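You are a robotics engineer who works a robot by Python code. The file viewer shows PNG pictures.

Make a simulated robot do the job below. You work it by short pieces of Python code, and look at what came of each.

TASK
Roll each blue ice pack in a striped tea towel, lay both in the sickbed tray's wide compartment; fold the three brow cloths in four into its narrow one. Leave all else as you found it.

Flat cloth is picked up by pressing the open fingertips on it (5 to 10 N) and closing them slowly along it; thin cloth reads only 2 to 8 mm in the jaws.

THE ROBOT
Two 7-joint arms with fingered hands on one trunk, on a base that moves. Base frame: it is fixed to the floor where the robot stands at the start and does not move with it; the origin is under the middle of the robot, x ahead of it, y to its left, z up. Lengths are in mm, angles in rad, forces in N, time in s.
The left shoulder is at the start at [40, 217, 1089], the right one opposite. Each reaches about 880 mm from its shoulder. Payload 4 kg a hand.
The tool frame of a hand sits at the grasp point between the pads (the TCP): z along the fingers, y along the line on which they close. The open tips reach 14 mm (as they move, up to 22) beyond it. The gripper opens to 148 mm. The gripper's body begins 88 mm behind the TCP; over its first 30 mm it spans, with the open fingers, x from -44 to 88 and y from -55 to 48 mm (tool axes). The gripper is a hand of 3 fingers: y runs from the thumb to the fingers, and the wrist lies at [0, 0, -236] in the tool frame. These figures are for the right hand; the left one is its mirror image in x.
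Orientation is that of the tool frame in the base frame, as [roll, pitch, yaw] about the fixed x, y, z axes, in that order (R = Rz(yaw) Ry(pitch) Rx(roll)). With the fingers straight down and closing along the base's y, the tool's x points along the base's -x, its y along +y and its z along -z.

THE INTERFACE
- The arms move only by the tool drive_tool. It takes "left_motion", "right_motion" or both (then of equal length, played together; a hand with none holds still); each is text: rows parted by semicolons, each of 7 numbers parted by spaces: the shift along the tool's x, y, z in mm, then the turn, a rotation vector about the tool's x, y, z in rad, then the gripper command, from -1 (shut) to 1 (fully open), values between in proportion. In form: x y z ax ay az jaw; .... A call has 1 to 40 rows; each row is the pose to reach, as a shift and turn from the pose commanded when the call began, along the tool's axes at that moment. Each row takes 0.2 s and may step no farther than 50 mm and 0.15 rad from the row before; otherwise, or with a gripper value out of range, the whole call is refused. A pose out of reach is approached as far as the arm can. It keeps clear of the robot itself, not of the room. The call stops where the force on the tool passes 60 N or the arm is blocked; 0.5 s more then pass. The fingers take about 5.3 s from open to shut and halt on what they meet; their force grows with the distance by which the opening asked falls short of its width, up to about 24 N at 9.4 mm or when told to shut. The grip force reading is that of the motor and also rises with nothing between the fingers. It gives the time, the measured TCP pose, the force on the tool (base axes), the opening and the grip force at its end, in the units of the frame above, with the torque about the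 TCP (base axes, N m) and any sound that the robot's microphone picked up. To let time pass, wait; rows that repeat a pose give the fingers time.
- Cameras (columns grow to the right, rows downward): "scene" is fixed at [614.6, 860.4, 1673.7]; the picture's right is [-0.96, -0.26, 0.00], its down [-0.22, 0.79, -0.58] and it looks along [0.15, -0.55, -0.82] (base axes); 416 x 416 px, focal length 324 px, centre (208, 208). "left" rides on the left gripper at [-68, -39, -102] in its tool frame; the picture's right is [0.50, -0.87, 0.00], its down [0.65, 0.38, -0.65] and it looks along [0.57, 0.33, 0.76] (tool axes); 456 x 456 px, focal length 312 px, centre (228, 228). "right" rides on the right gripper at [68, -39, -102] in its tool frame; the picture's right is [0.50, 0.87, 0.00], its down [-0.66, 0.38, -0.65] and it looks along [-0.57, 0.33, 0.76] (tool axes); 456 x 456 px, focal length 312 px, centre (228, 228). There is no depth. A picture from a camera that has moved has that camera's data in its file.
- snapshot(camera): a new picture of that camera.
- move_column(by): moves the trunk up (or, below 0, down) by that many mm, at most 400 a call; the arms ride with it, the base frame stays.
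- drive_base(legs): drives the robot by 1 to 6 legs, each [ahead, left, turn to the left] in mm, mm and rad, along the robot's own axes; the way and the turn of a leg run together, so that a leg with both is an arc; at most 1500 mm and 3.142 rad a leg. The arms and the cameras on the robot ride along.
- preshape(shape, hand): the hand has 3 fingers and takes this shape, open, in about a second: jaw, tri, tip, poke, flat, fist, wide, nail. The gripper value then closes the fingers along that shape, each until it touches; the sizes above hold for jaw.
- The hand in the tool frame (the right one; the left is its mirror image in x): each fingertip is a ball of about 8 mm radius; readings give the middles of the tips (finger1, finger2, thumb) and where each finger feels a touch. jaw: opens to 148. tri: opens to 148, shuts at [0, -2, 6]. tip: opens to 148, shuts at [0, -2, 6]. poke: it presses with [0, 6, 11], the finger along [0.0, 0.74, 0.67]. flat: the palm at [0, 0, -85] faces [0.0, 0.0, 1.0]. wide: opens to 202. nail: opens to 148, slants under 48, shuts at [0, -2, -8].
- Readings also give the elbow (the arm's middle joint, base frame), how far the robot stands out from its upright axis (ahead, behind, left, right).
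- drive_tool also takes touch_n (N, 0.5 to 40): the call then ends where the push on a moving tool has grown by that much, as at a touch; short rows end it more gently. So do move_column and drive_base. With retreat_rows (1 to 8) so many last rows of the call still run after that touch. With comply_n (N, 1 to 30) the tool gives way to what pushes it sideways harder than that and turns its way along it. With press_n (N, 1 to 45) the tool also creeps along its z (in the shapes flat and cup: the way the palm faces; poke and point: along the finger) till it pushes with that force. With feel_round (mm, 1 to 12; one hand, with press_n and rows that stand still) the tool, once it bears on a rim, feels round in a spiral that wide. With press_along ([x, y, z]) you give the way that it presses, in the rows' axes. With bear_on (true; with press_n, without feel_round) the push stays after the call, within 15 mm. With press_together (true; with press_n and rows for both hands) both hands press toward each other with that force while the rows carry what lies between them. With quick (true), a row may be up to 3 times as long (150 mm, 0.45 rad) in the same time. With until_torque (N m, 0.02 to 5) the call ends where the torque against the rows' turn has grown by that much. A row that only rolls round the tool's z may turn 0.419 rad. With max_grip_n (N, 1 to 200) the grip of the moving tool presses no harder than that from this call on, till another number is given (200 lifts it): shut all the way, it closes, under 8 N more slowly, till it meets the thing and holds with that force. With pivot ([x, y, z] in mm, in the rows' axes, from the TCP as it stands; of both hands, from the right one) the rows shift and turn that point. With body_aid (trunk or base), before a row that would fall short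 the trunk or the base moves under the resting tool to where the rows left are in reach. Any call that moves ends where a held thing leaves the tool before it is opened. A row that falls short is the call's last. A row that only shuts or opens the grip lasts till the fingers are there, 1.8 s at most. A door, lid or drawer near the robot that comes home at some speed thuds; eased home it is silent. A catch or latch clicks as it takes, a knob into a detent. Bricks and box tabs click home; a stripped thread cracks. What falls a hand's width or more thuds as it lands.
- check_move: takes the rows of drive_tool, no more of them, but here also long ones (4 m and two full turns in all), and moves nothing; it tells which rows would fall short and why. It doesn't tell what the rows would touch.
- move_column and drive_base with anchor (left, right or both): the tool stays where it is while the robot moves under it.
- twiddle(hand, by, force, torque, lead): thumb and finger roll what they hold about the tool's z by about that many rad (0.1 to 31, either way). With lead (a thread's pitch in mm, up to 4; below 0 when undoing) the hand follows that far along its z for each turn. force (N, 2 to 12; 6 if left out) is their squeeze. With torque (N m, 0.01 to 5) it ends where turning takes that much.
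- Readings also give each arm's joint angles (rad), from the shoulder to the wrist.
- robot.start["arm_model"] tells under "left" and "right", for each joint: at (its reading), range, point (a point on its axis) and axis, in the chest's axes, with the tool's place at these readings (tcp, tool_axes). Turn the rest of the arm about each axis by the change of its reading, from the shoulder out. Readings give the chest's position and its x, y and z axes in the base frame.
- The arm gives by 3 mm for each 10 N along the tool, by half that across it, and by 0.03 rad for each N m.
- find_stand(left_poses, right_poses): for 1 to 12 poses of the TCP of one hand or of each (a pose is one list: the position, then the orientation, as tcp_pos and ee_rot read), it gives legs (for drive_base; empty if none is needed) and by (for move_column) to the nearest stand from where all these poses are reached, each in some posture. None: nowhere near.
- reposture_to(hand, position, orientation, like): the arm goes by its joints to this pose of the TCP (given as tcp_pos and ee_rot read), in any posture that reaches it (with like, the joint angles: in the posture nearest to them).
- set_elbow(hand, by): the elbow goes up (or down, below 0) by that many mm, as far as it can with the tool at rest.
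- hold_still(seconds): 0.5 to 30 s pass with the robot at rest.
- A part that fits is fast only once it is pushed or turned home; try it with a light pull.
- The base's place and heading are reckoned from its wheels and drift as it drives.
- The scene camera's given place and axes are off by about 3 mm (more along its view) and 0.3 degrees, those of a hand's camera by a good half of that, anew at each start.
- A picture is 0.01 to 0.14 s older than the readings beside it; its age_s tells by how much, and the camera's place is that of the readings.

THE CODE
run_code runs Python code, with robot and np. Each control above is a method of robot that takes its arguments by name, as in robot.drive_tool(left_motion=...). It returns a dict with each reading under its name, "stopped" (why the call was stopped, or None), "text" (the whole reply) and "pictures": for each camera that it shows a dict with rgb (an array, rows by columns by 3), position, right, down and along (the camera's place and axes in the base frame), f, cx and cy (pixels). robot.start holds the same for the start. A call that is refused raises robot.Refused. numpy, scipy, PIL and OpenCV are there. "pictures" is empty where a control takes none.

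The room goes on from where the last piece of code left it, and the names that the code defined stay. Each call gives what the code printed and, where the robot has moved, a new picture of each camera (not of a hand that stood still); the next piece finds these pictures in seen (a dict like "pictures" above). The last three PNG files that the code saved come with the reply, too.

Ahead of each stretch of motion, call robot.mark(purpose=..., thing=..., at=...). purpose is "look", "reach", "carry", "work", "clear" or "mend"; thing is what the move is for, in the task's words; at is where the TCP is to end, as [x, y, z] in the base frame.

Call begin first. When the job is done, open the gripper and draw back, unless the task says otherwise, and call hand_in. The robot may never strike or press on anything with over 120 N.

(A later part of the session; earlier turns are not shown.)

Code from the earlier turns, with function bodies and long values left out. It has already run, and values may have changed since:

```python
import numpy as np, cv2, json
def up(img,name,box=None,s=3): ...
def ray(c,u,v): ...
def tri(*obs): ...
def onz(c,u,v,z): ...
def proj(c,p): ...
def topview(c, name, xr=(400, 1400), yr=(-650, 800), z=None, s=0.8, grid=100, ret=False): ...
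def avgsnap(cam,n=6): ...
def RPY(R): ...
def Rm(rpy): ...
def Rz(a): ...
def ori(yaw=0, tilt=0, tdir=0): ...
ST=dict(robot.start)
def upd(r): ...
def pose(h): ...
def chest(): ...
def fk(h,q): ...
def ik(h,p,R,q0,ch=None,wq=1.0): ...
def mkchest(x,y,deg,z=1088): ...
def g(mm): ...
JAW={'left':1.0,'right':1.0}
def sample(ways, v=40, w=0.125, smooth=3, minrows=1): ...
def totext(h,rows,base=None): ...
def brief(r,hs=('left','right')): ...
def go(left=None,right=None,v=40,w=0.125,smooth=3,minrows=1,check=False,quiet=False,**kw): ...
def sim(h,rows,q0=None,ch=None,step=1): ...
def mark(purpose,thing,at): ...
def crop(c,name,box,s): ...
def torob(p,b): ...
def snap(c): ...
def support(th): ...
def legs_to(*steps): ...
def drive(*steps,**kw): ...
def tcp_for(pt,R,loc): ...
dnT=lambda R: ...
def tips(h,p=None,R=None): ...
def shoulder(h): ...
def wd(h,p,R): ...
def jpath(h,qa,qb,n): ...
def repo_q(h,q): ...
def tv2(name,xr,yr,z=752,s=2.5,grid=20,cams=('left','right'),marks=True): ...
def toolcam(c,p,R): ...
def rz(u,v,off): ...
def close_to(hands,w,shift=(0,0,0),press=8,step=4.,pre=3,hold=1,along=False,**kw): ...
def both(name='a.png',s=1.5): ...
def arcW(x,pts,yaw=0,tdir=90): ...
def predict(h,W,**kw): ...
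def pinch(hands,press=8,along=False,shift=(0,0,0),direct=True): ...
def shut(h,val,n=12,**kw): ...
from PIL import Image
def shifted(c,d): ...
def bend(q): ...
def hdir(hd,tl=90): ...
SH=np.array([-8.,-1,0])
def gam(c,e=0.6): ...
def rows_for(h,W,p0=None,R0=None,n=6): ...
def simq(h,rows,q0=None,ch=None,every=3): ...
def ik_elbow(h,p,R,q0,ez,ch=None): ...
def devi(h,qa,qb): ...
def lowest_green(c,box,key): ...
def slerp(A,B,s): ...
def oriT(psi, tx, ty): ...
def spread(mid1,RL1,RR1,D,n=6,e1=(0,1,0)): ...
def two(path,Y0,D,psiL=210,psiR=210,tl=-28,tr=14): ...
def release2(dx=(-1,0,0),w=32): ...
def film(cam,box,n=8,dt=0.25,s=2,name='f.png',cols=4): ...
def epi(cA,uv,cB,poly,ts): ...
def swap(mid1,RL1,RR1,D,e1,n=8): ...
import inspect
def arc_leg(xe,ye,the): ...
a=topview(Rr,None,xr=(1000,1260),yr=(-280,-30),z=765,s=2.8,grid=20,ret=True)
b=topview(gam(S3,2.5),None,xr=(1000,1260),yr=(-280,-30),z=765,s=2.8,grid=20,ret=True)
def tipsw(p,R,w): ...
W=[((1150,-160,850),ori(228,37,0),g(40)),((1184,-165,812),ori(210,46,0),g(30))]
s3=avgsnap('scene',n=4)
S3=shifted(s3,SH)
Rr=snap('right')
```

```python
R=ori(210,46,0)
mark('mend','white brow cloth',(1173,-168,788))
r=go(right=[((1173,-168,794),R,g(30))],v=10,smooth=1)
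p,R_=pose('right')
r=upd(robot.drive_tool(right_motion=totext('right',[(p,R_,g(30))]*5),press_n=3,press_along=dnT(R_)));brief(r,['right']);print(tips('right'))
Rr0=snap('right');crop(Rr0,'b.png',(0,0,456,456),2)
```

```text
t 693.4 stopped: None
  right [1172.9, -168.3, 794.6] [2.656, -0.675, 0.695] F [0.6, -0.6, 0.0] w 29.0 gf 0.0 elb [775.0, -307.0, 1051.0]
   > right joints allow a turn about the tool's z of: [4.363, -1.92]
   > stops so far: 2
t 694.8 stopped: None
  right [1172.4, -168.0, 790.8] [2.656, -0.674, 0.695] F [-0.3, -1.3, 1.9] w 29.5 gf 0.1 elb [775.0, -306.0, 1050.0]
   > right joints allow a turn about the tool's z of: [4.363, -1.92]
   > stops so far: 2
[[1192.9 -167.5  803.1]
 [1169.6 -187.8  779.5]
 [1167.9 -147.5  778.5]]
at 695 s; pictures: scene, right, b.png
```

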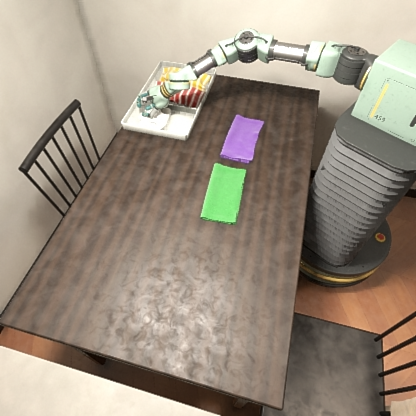

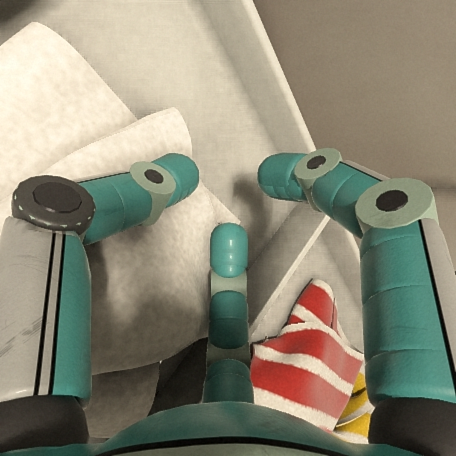

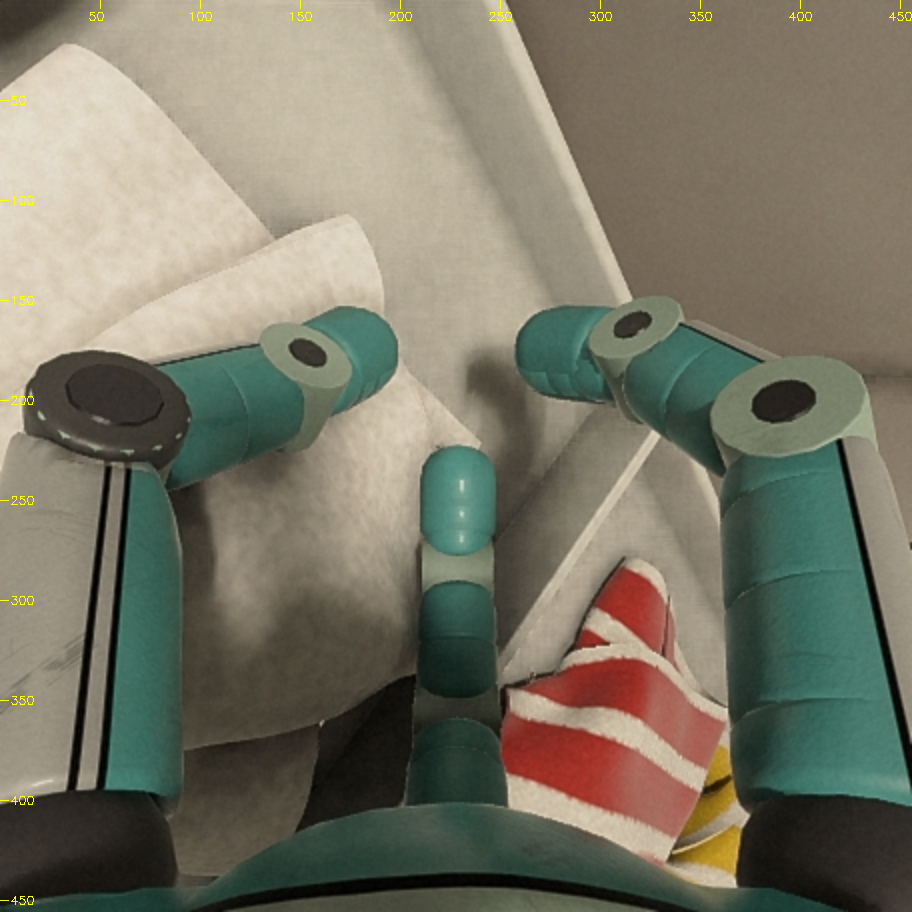

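```python
p,R_=pose('right')
d=np.array([4,18,0.])
r=upd(robot.drive_tool(right_motion=totext('right',[(p+d*k/5,R_,g(30)) for k in range(1,6)]),press_n=2.5,press_along=dnT(R_)));brief(r,['right']);print(tips('right'))
Rr1=snap('right');crop(Rr1,'b.png',(0,0,456,456),2)
tv2('a.png',(1040,1260),(-260,-50),z=768,s=3,grid=20,cams=(Rr0,Rr1),marks=False)
```

```text
t 696.3 stopped: None
  right [1176.2, -151.5, 790.6] [2.655, -0.672, 0.696] F [0.1, -2.5, 1.6] w 30.4 gf 0.1 elb [777.0, -287.0, 1047.0]
   > right joints allow a turn about the tool's z of: [4.363, -1.92]
   > stops so far: 2
[[1196.7 -151.   802.9]
 [1172.5 -171.3  778.1]
 [1171.7 -131.   778.2]]
at 696 s; pictures: scene, right, b.png, a.png
```

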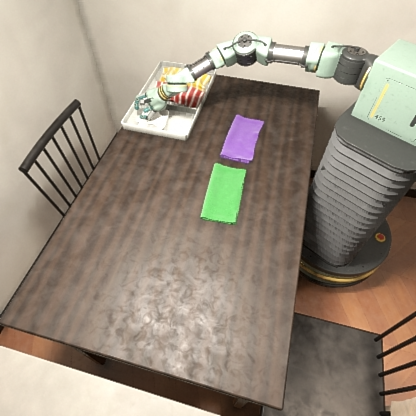

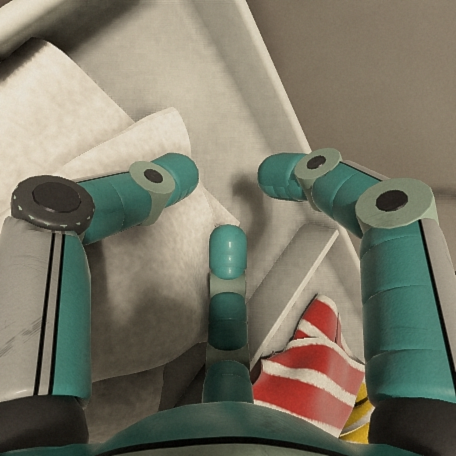

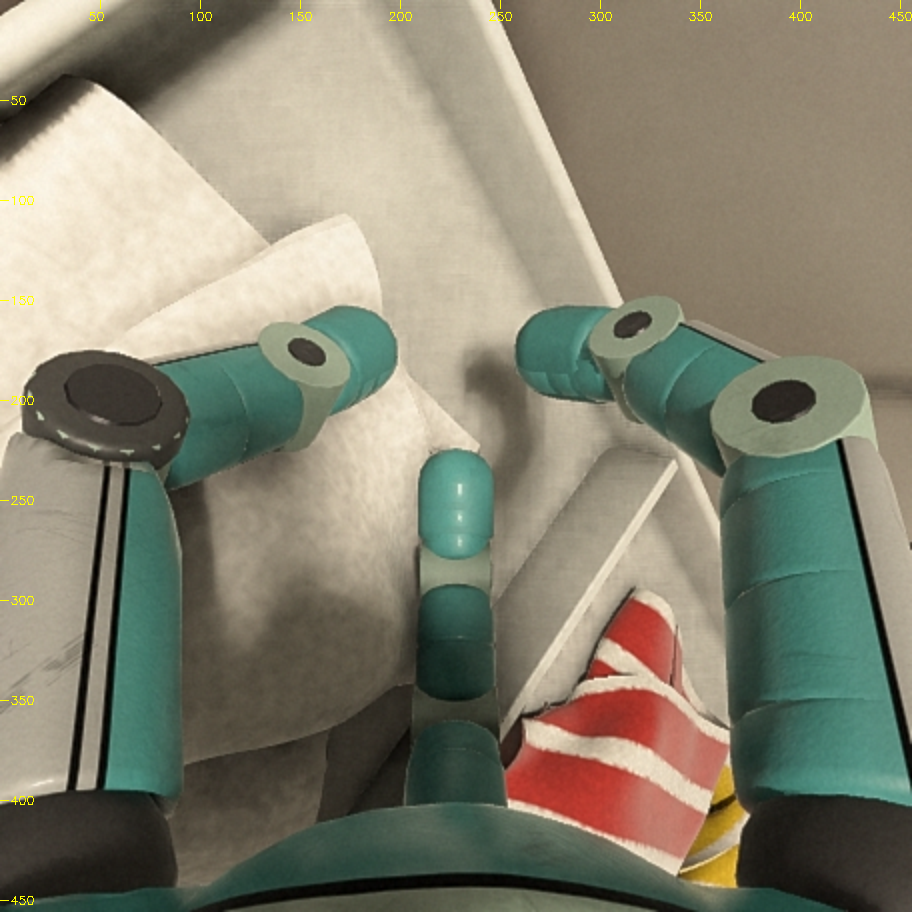

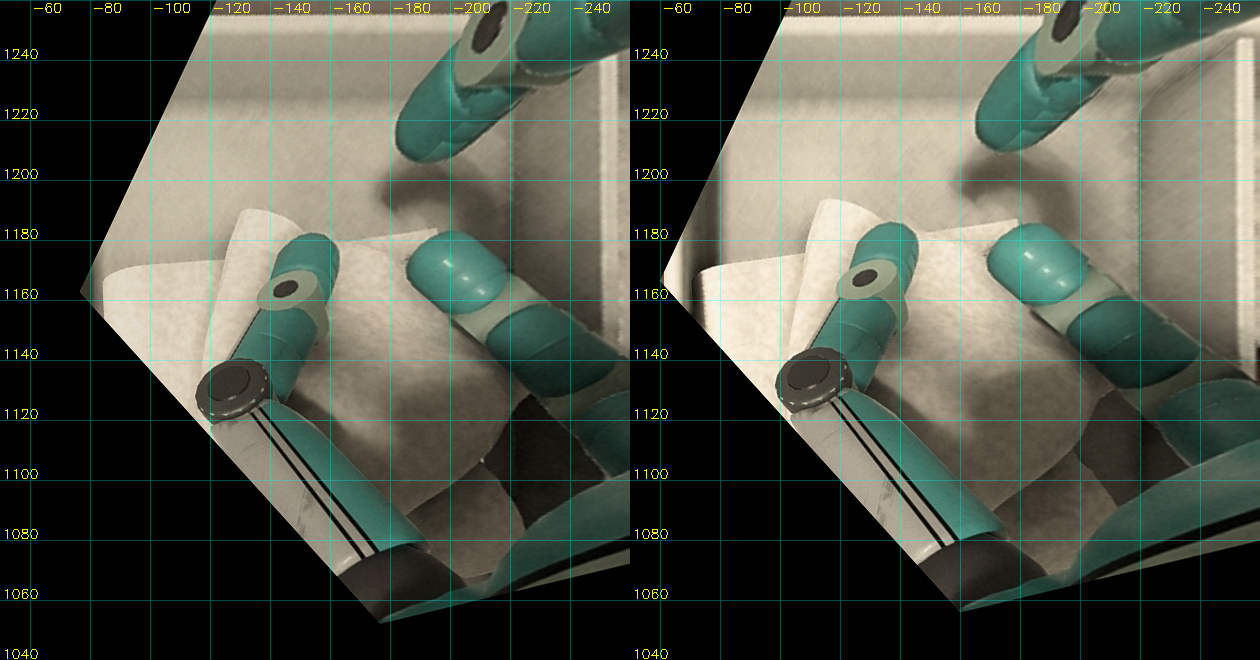

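```python
p,R_=pose('right')
d=np.array([-2,-19,0.])
mark('mend','white brow cloth',p+d)
r=upd(robot.drive_tool(right_motion=totext('right',[(p+d*k/5,R_,g(30)) for k in range(1,6)]),press_n=2.5,press_along=dnT(R_)));brief(r,['right']);print(tips('right'))
Rr2=snap('right')
Rq=ori(234,42,18)
print(tipsw(np.array([1162,-132,812.]),Rq,30))
W=[(pose('right')[0]+np.array([0,0,16]),R_,g(30)),((1162,-132,814),Rq,g(30))]
q=simq('right',rows_for('right',W),every=1)
mark('mend','white brow cloth',W[-1][0])
r=go(right=W,v=12,w=0.1,smooth=2);print(tips('right'))
Rr3=snap('right');crop(Rr3,'b.png',(0,0,456,456),2)
tv2('a.png',(1040,1260),(-260,-50),z=772,s=3,grid=20,cams=(Rr2,Rr3),marks=True)
```

```text
t 697.9 stopped: None
  right [1174.1, -167.6, 790.6] [2.656, -0.675, 0.696] F [0.1, -0.2, 2.0] w 29.5 gf 0.0 elb [775.0, -304.0, 1048.0]
   > right joints allow a turn about the tool's z of: [4.363, -1.92]
   > stops so far: 2
[[1194.6 -167.1  802.9]
 [1170.3 -186.9  778.2]
 [1169.6 -147.1  778.3]]
[[1181.2 -123.2  822.8]
 [1165.7 -152.9  801.3]
 [1150.5 -116.2  798.5]]
[1174.0, -168.0, 799.0] err 0.0 [1.6, 1.31, -2.05, 0.93, -2.27, 0.8, -1.16] elbow [778.0, -305.0, 1050.0]
[1174.0, -168.0, 807.0] err 0.0 [1.62, 1.31, -2.05, 0.94, -2.28, 0.82, -1.18] elbow [777.0, -307.0, 1053.0]
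[1170.0, -156.0, 809.0] err 0.0 [1.64, 1.33, -2.04, 0.95, -2.18, 0.77, -1.37] elbow [776.0, -313.0, 1055.0]
[1166.0, -144.0, 812.0] err 0.0 [1.64, 1.34, -2.02, 0.94, -2.04, 0.74, -1.6] elbow [776.0, -316.0, 1056.0]
[1162.0, -132.0, 814.0] err 0.0 [1.64, 1.34, -1.99, 0.91, -1.88, 0.73, -1.86] elbow [776.0, -315.0, 1056.0]
t 700.1 stopped: None
  right [1163.0, -133.7, 812.6] [2.656, -0.578, 1.089] F [0.1, -1.8, -1.2] w 29.3 gf 0.1 elb [773.0, -318.0, 1056.0]
   > right joints allow a turn about the tool's z of: [4.887, -1.047]
   > stops so far: 2
[[1182.2 -124.4  823.3]
 [1166.4 -154.   801.7]
 [1150.4 -117.5  799.4]]
at 700 s; pictures: scene, right, b.png, a.png
```

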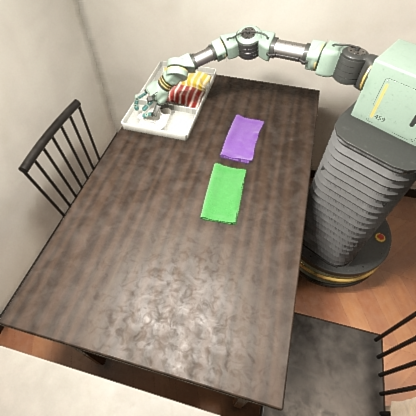

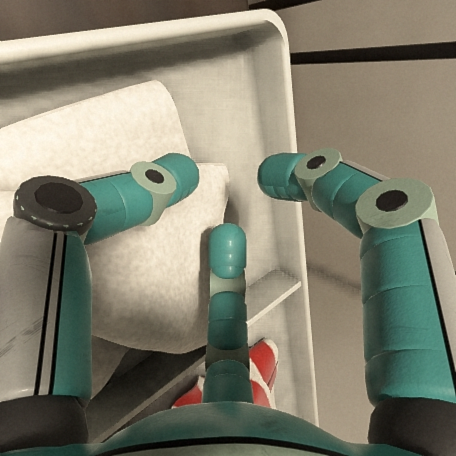

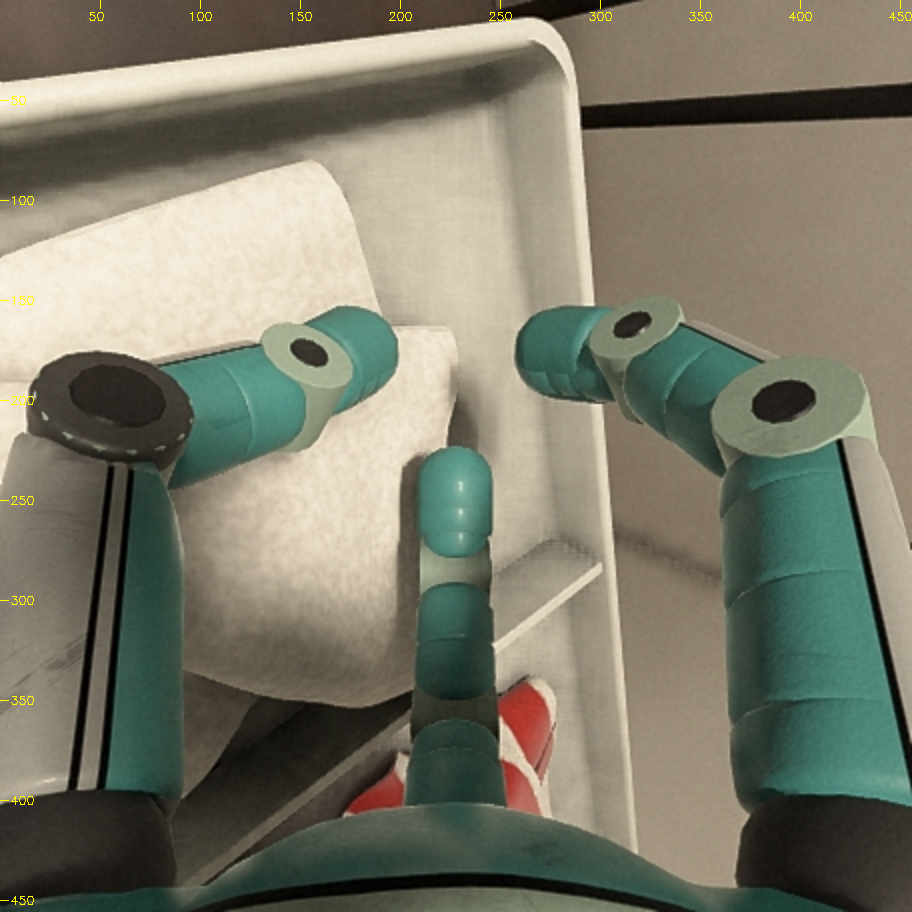

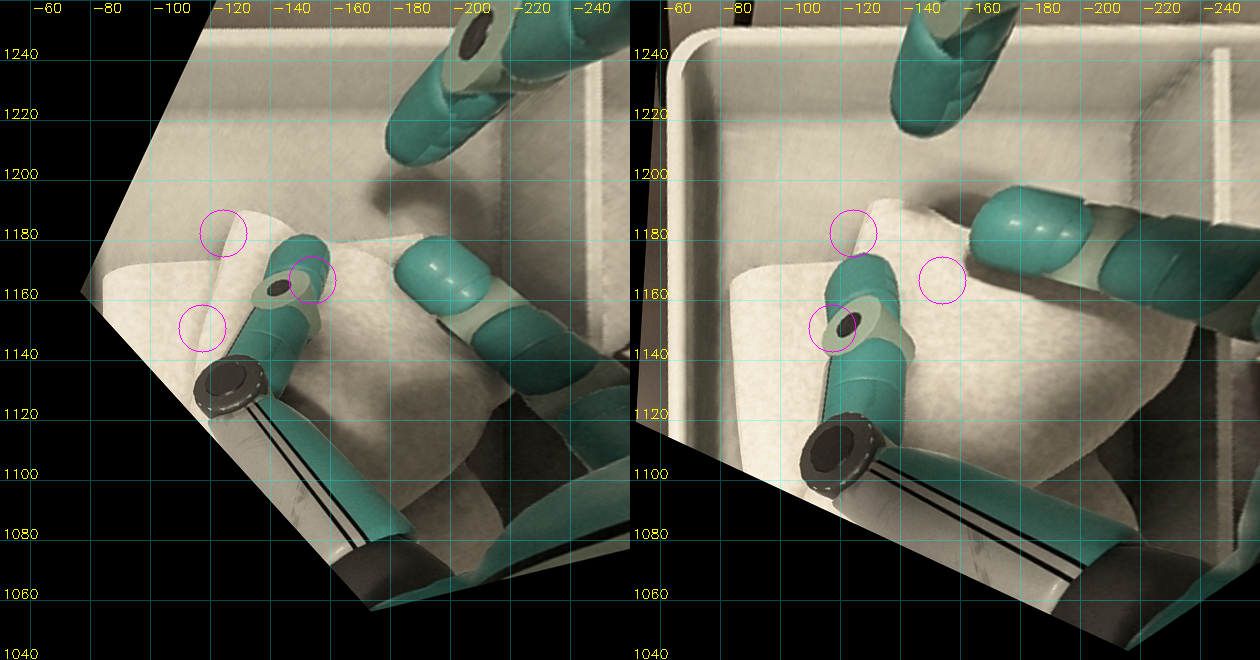

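```python
Rq=ori(238,42,18)
print(tipsw(np.array([1163,-122,790.]),Rq,30))
mark('mend','white brow cloth',(1163,-122,790))
r=go(right=[((1163,-122,805),Rq,g(30)),((1163,-122,793),Rq,g(30))],v=8,smooth=2)
p,R_=pose('right')
r=upd(robot.drive_tool(right_motion=totext('right',[(p,R_,g(30))]*5),press_n=3,press_along=dnT(R_)));brief(r,['right']);print(tips('right'))
Rr4=snap('right');crop(Rr4,'b.png',(60,60,340,340),3.2)
```

```text
[[1181.6 -111.8  800.7]
 [1167.9 -143.1  780.3]
 [1150.9 -107.4  775.6]]
t 701.4 stopped: None
  right [1163.3, -121.9, 792.5] [2.62, -0.538, 1.152] F [-0.5, -1.4, -0.1] w 29.5 gf 0.1 elb [776.0, -301.0, 1049.0]
   > right joints allow a turn about the tool's z of: [4.887, -1.047]
   > stops so far: 2
t 702.9 stopped: None
  right [1162.9, -121.8, 787.4] [2.618, -0.538, 1.152] F [-0.7, -1.9, 0.7] w 29.5 gf 0.1 elb [776.0, -299.0, 1047.0]
   > right joints allow a turn about the tool's z of: [4.887, -1.047]
   > stops so far: 2
[[1181.6 -111.2  797.8]
 [1168.2 -142.7  778.3]
 [1149.8 -106.9  773.3]]
at 703 s; pictures: scene, right, b.png
```

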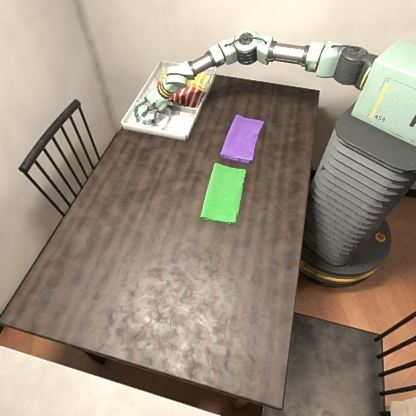

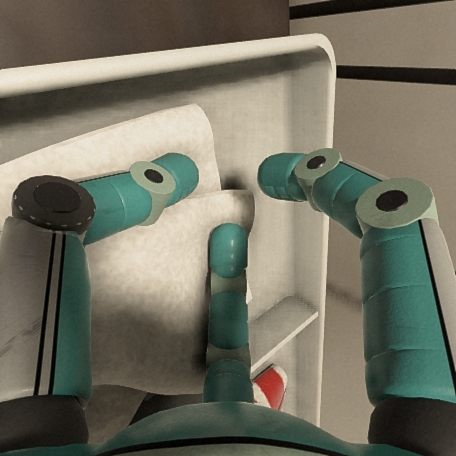

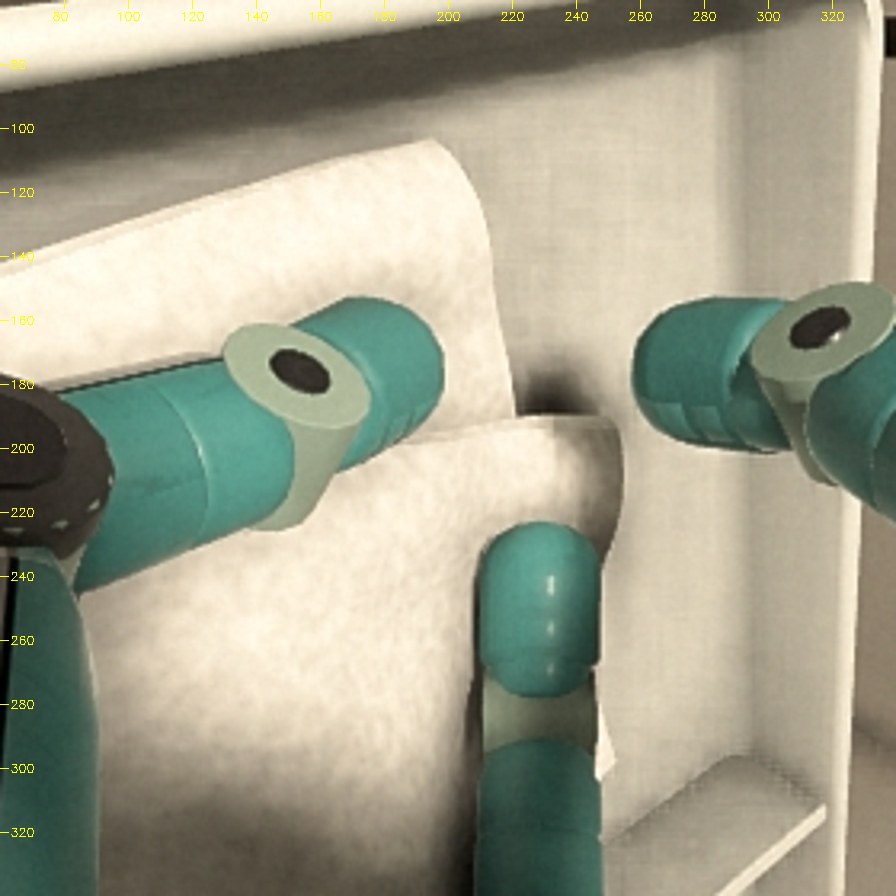

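```python
T=tips('right');c=T.mean(0);u=(T[1]-c)/np.linalg.norm(T[1]-c);print(u)
sh=u*14.5+np.array([0,0,-1.2]);print(sh)
mark('mend','white brow cloth',pose('right')[0]+sh)
r=close_to(['right'],0,shift=sh,press=0,step=3.5,pre=0,hold=3,max_grip_n=12);print(tips('right'))
Rr5=snap('right');crop(Rr5,'b.png',(60,60,340,340),3.2)
```

```text
[ 0.07243684 -0.97499991 -0.21006685]
[  1.05033423 -14.13749869  -4.24596926]
t 705.3 stopped: None
  right [1163.9, -135.8, 782.4] [2.618, -0.538, 1.152] F [-0.2, -1.0, 0.5] w 14.7 gf 12.2 elb [775.0, -307.0, 1045.0]
   > right joints allow a turn about the tool's z of: [4.887, -1.047]
   > stops so far: 2
[[1166.3 -133.2  785.3]
 [1167.5 -143.   779.9]
 [1158.1 -129.2  775.1]]
at 705 s; pictures: scene, right, b.png
```

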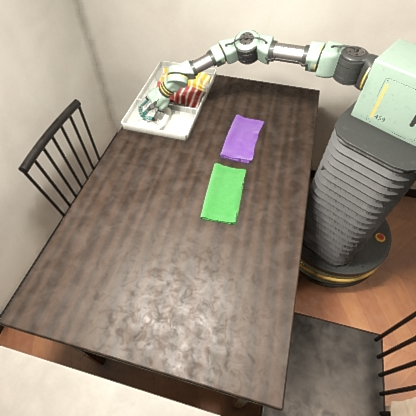

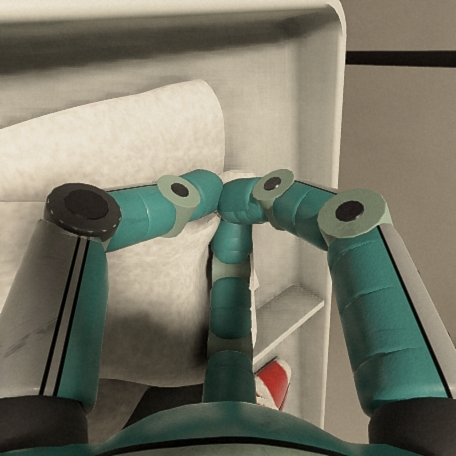

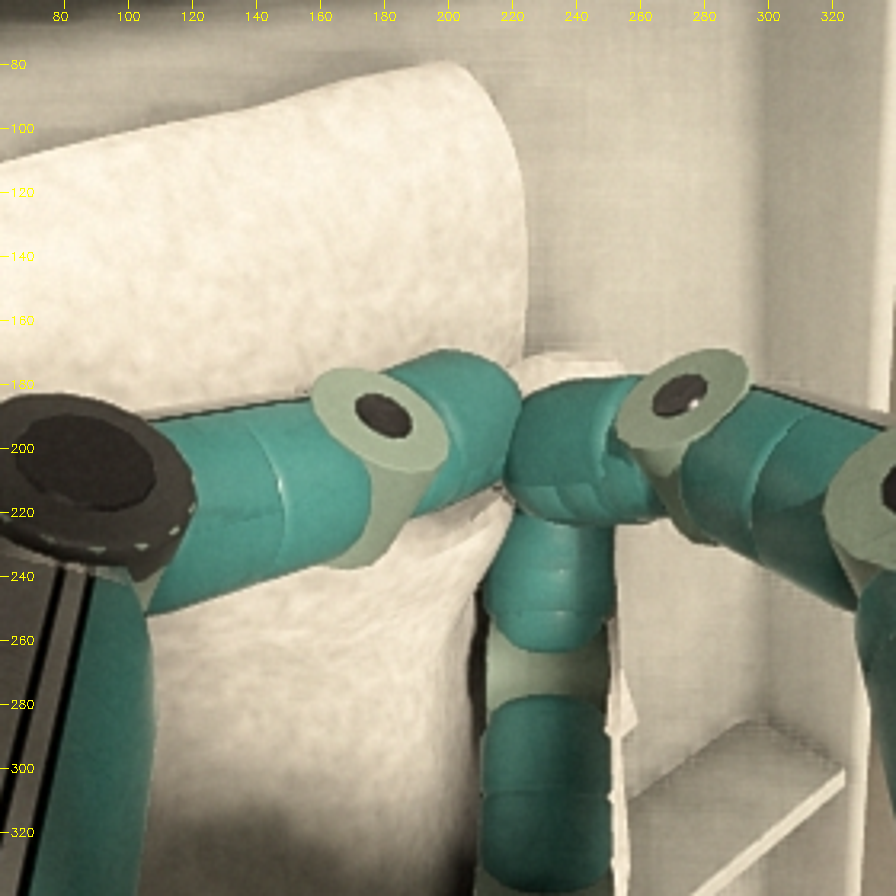

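```python
p,R_=pose('right')
W=[(p+np.array([0,2,10]),R_,-1),(p+np.array([0,14,20]),R_,-1)]
mark('mend','white brow cloth',W[-1][0])
r=go(right=W,v=6,smooth=2);print(tips('right'))
Rr6=snap('right');crop(Rr6,'b.png',(0,0,456,456),2)
```

```text
t 707.0 stopped: None
  right [1163.8, -122.0, 802.0] [2.62, -0.538, 1.152] F [0.0, -1.9, -1.3] w 14.7 gf 11.9 elb [776.0, -303.0, 1052.0]
   > right joints allow a turn about the tool's z of: [4.887, -1.047]
   > stops so far: 2
[[1165.5 -120.1  804.1]
 [1167.4 -129.2  799.5]
 [1158.3 -116.3  795.5]]
at 707 s; pictures: scene, right, b.png
```

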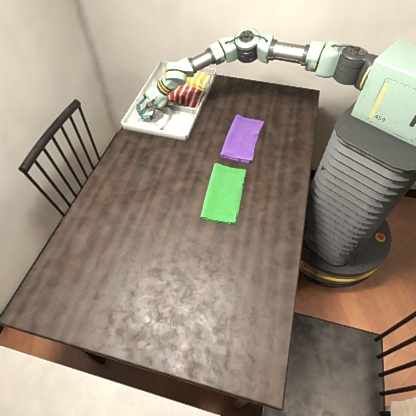

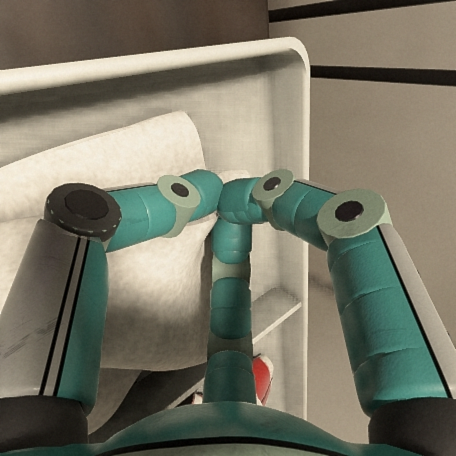

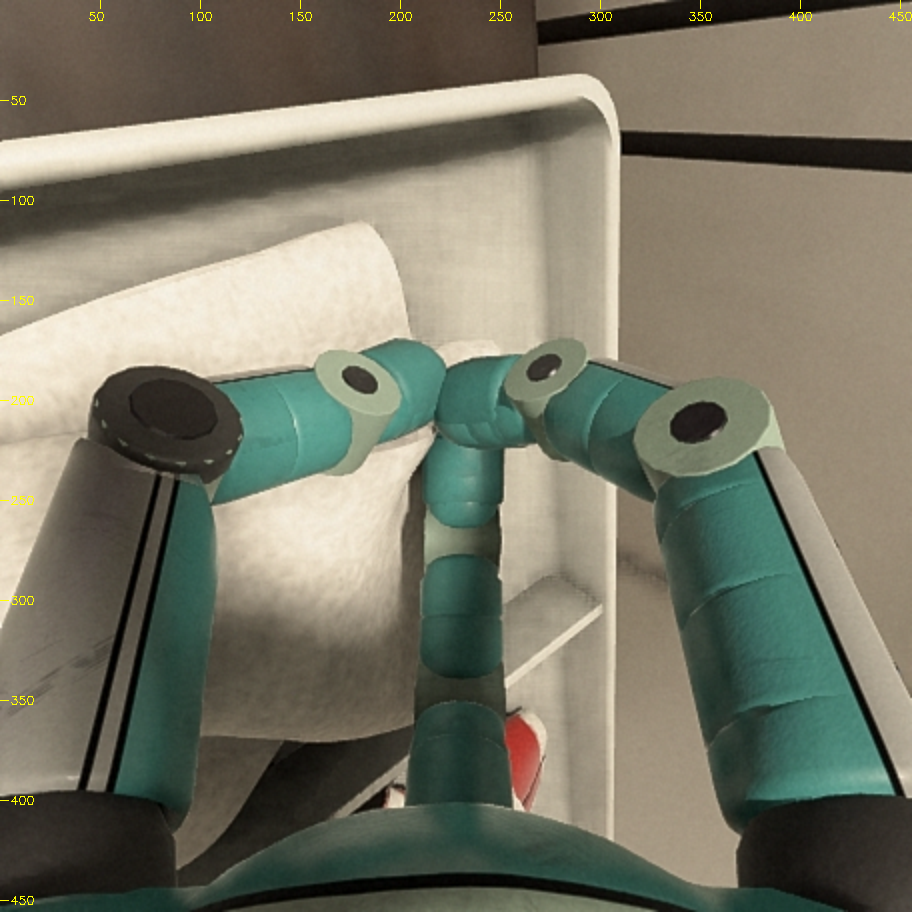

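```python
R2=ori(252,42,32)
W=[((1161,-106,806),ori(245,42,25),-1),((1158,-93,802),R2,-1)]
q=simq('right',rows_for('right',W),every=2)
mark('mend','white brow cloth',W[-1][0])
r=go(right=W,v=6,w=0.05,smooth=2);print(tips('right'))
Rr7=snap('right');crop(Rr7,'b.png',(0,0,456,456),2)
tv2('a.png',(1040,1260),(-260,-50),z=768,s=3,grid=20,cams=(Rr6,Rr7),marks=True)
s3=avgsnap('scene',n=4);crop(gam(s3,2.6),'c.png',(110,75,200,150),10)
```

```text
[1162.0, -114.0, 804.0] err 0.0 [1.57, 1.3, -1.95, 0.86, -1.78, 0.69, -2.03] elbow [779.0, -302.0, 1049.0]
[1160.0, -100.0, 804.0] err 0.0 [1.53, 1.29, -1.88, 0.81, -1.6, 0.67, -2.3] elbow [779.0, -298.0, 1045.0]
[1158.0, -93.0, 802.0] err 0.0 [1.49, 1.28, -1.84, 0.78, -1.51, 0.67, -2.45] elbow [779.0, -294.0, 1042.0]
t 708.7 stopped: None
  right [1158.3, -93.5, 801.6] [2.618, -0.536, 1.405] F [0.1, -1.9, -1.0] w 14.1 gf 11.8 elb [776.0, -295.0, 1043.0]
   > right joints allow a turn about the tool's z of: [5.411, -0.524]
   > stops so far: 2
[[1159.5  -91.2  803.7]
 [1163.6  -99.6  799.1]
 [1151.6  -89.4  795.1]]
at 709 s; pictures: scene, right, b.png, a.png, c.png
```

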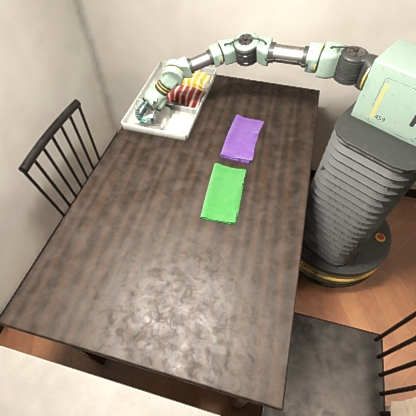

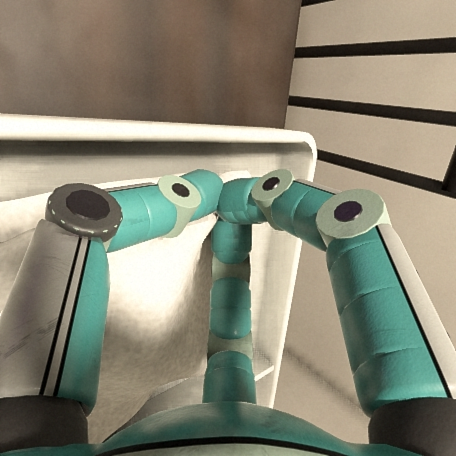

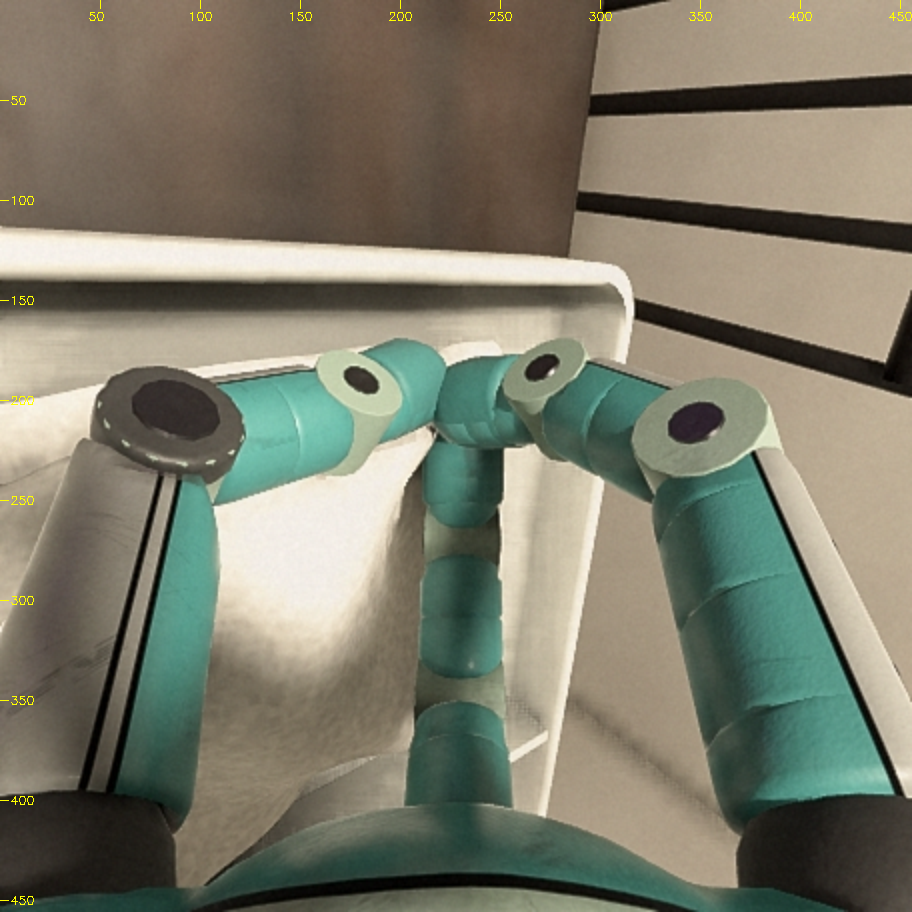

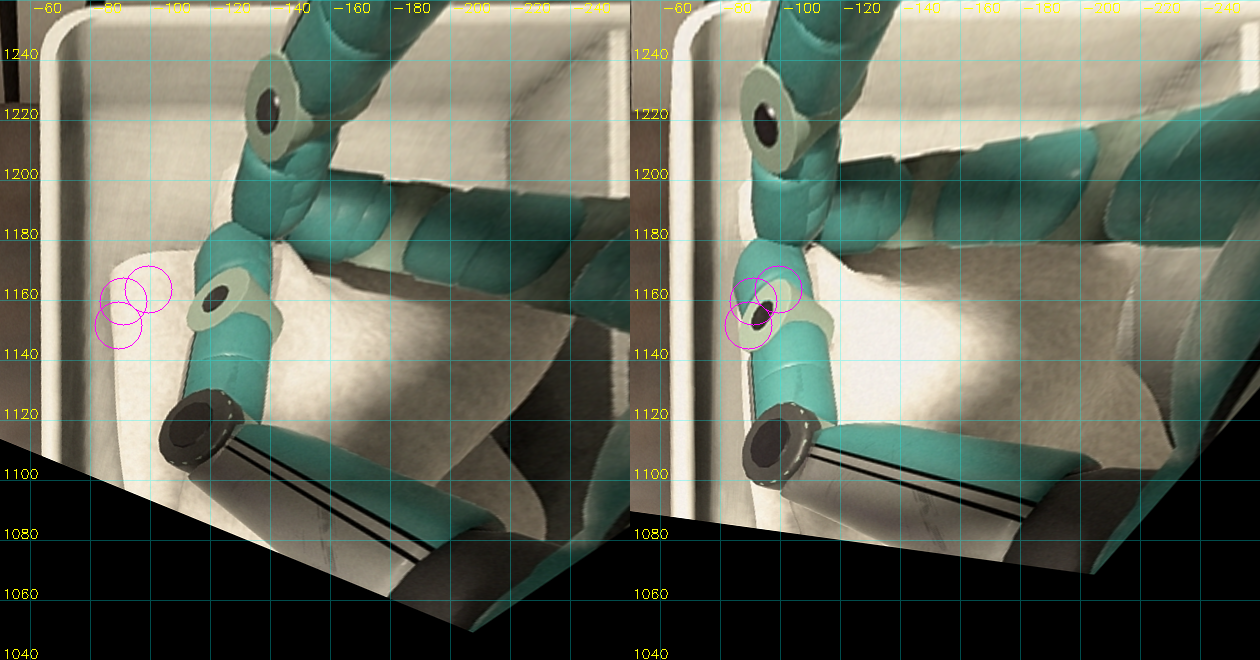

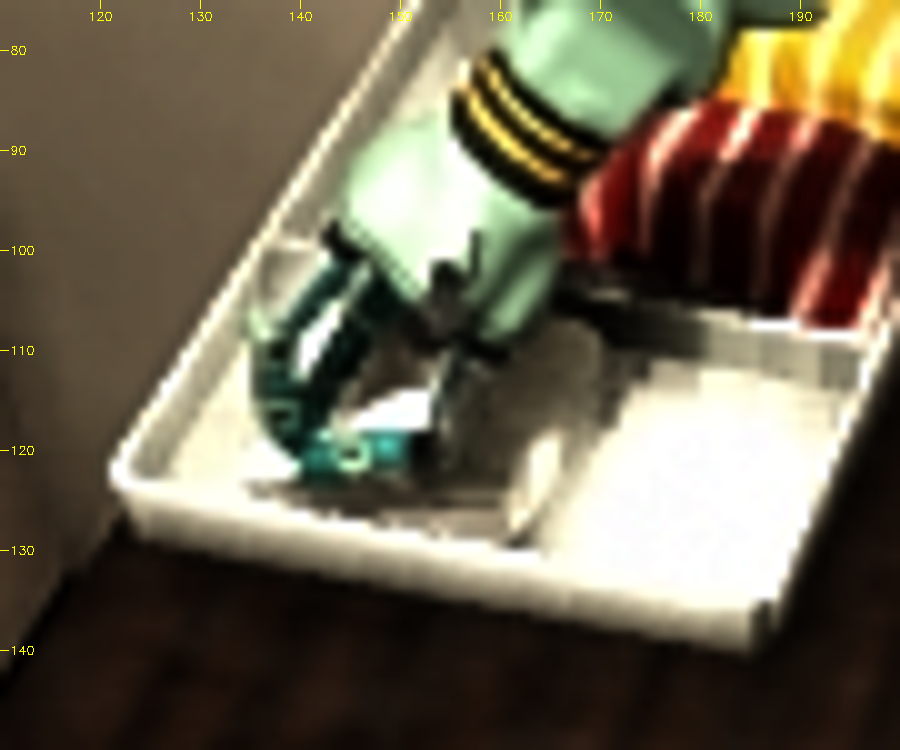

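```python
mark('mend','white brow cloth',(1157,-94,792))
r=go(right=[((1157,-94,792),R2,-1)],v=5,smooth=1)
p,R_=pose('right')
mark('clear','white brow cloth',(1085,-140,885))
rows=[(p+np.array([2,-1,3.])*k/4,R_,g(6+20*k/4)) for k in range(1,5)]+[(p+np.array([2,-1,3.]),R_,g(26))]*2+[(p+np.array([2,-1,12.]),R_,g(28)),(p+np.array([0,-2,26.]),R_,g(30))]
r=upd(robot.drive_tool(right_motion=totext('right',rows)));JAW['right']=g(30);brief(r,['right'])
Rr8=snap('right');crop(Rr8,'c.png',(0,0,456,456),2)
W=[((1130,-115,850),ori(255,32,20),g(46)),((1085,-150,885),ori(255,20,0),g(62))]
r=go(right=W,v=25,smooth=2)
Rr9=snap('right');crop(Rr9,'b.png',(0,0,456,456),2)
tv2('a.png',(1020,1260),(-260,-50),z=768,s=3,grid=20,cams=(Rr9,),marks=False)
```

```text
t 709.5 stopped: None
  right [1157.6, -93.8, 792.7] [2.616, -0.536, 1.405] F [-0.2, -1.5, 0.5] w 14.1 gf 12.0 elb [776.0, -294.0, 1040.0]
   > right joints allow a turn about the tool's z of: [5.585, -0.524]
   > stops so far: 2
t 712.1 stopped: None
  right [1157.0, -95.9, 818.7] [2.616, -0.536, 1.405] F [-0.3, -2.0, -0.7] w 29.7 gf 0.1 elb [776.0, -303.0, 1051.0]
   > right joints allow a turn about the tool's z of: [5.411, -0.524]
   > stops so far: 2
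t 714.0 stopped: None
  right [1084.2, -149.8, 885.4] [2.805, -0.089, 1.325] F [0.3, -0.9, -1.5] w 61.8 gf 0.1 elb [772.0, -312.1, 1100.0]
   > right joints allow a turn about the tool's z of: [5.76, -0.349]
   > stops so far: 2
at 714 s; pictures: scene, right, c.png, b.png, a.png
```

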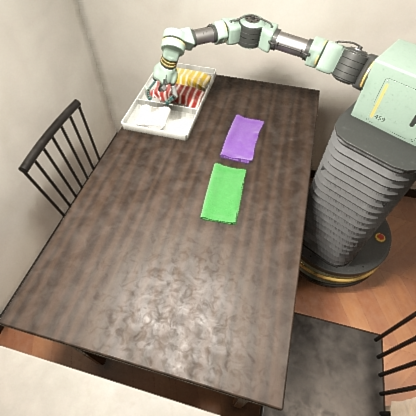

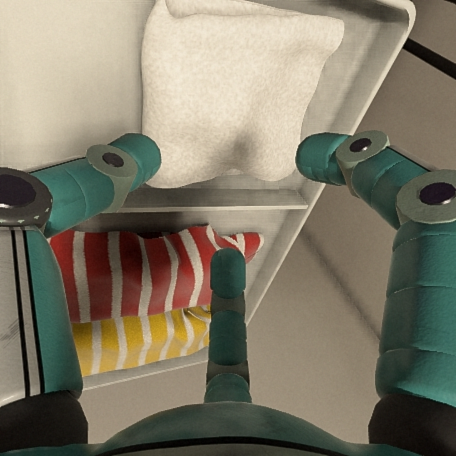

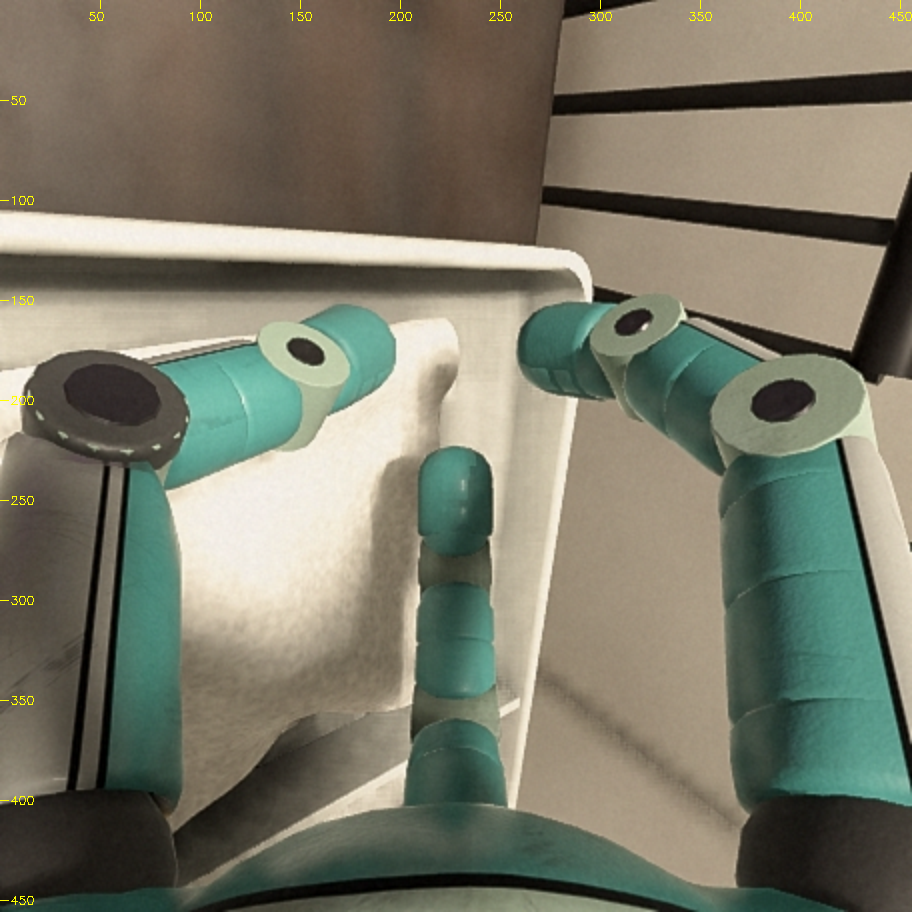

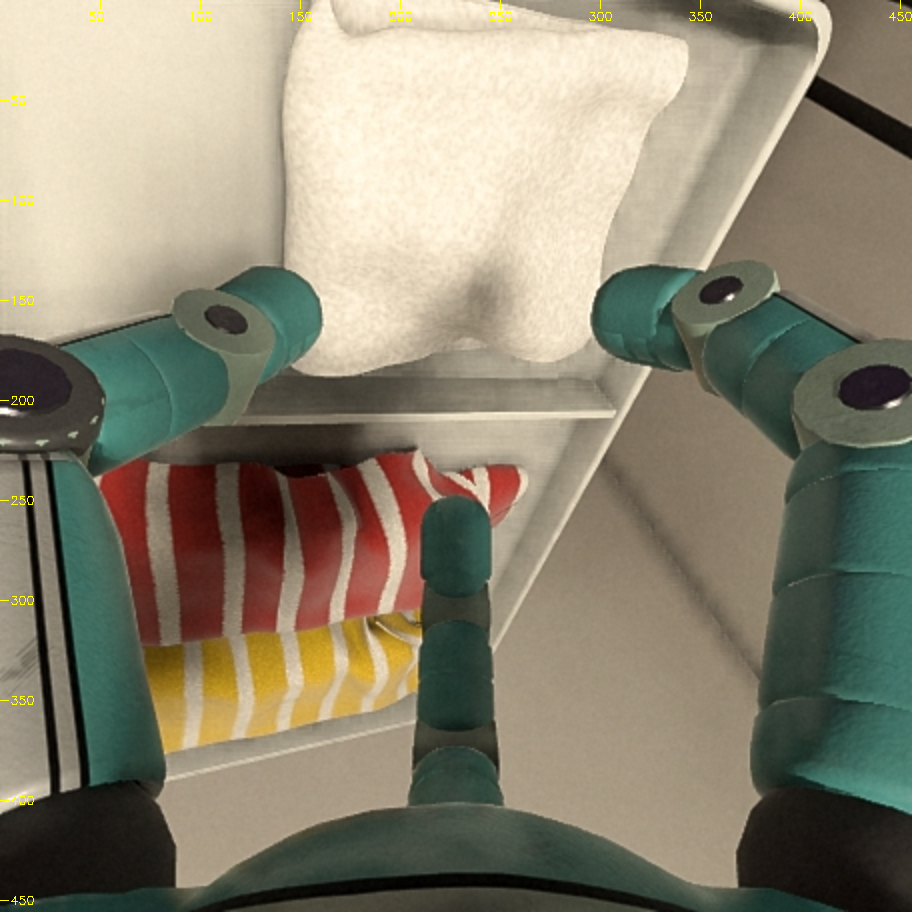

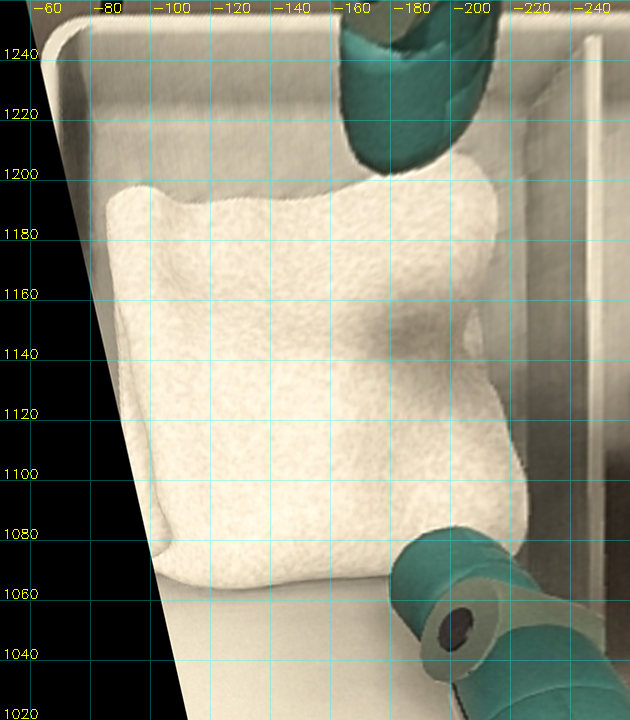

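```python
R3=ori(210,36,0)
W=[((1125,-148,835),ori(225,31,0),g(44)),((1147,-148,808),R3,g(36)),((1147,-148,794),R3,g(36))]
mark('carry','white brow cloth',(1172,-148,791))
r=go(right=W,v=20,w=0.125,smooth=2)
p,R_=pose('right');d=np.array([25,-1,0.])
rows=[(p,R_,g(36))]*4+[(p+d*k/6,R_,g(36)) for k in range(1,7)]
r=upd(robot.drive_tool(right_motion=totext('right',rows),press_n=3,press_along=dnT(R_)));brief(r,['right']);print(tips('right'))
Rr=snap('right');crop(Rr,'b.png',(0,0,456,456),2)
tv2('a.png',(1020,1260),(-260,-50),z=768,s=3,grid=20,cams=(Rr,),marks=True)
s3=avgsnap('scene',n=6);S3=shifted(s3,SH)
topview(S3,'c.png',xr=(640,850),yr=(-300,310),z=755,s=2.4,grid=20)
```

```text
t 716.5 stopped: None
  right [1147.4, -148.0, 794.3] [2.791, -0.536, 0.621] F [-0.8, -0.5, 0.9] w 35.4 gf 0.3 elb [777.0, -293.0, 1057.0]
   > right joints allow a turn about the tool's z of: [4.538, -1.571]
   > stops so far: 2
t 719.2 stopped: None
  right [1172.0, -149.0, 792.5] [2.791, -0.534, 0.621] F [-1.3, -1.4, 1.4] w 38.5 gf 5.7 elb [779.0, -255.0, 1044.0]
   > right joints allow a turn about the tool's z of: [4.712, -1.396]
   > stops so far: 2
[[1195.3 -149.2  802.4]
 [1164.3 -171.   781.3]
 [1164.7 -126.3  780.4]]
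at 719 s; pictures: scene, right, b.png, a.png, c.png
```

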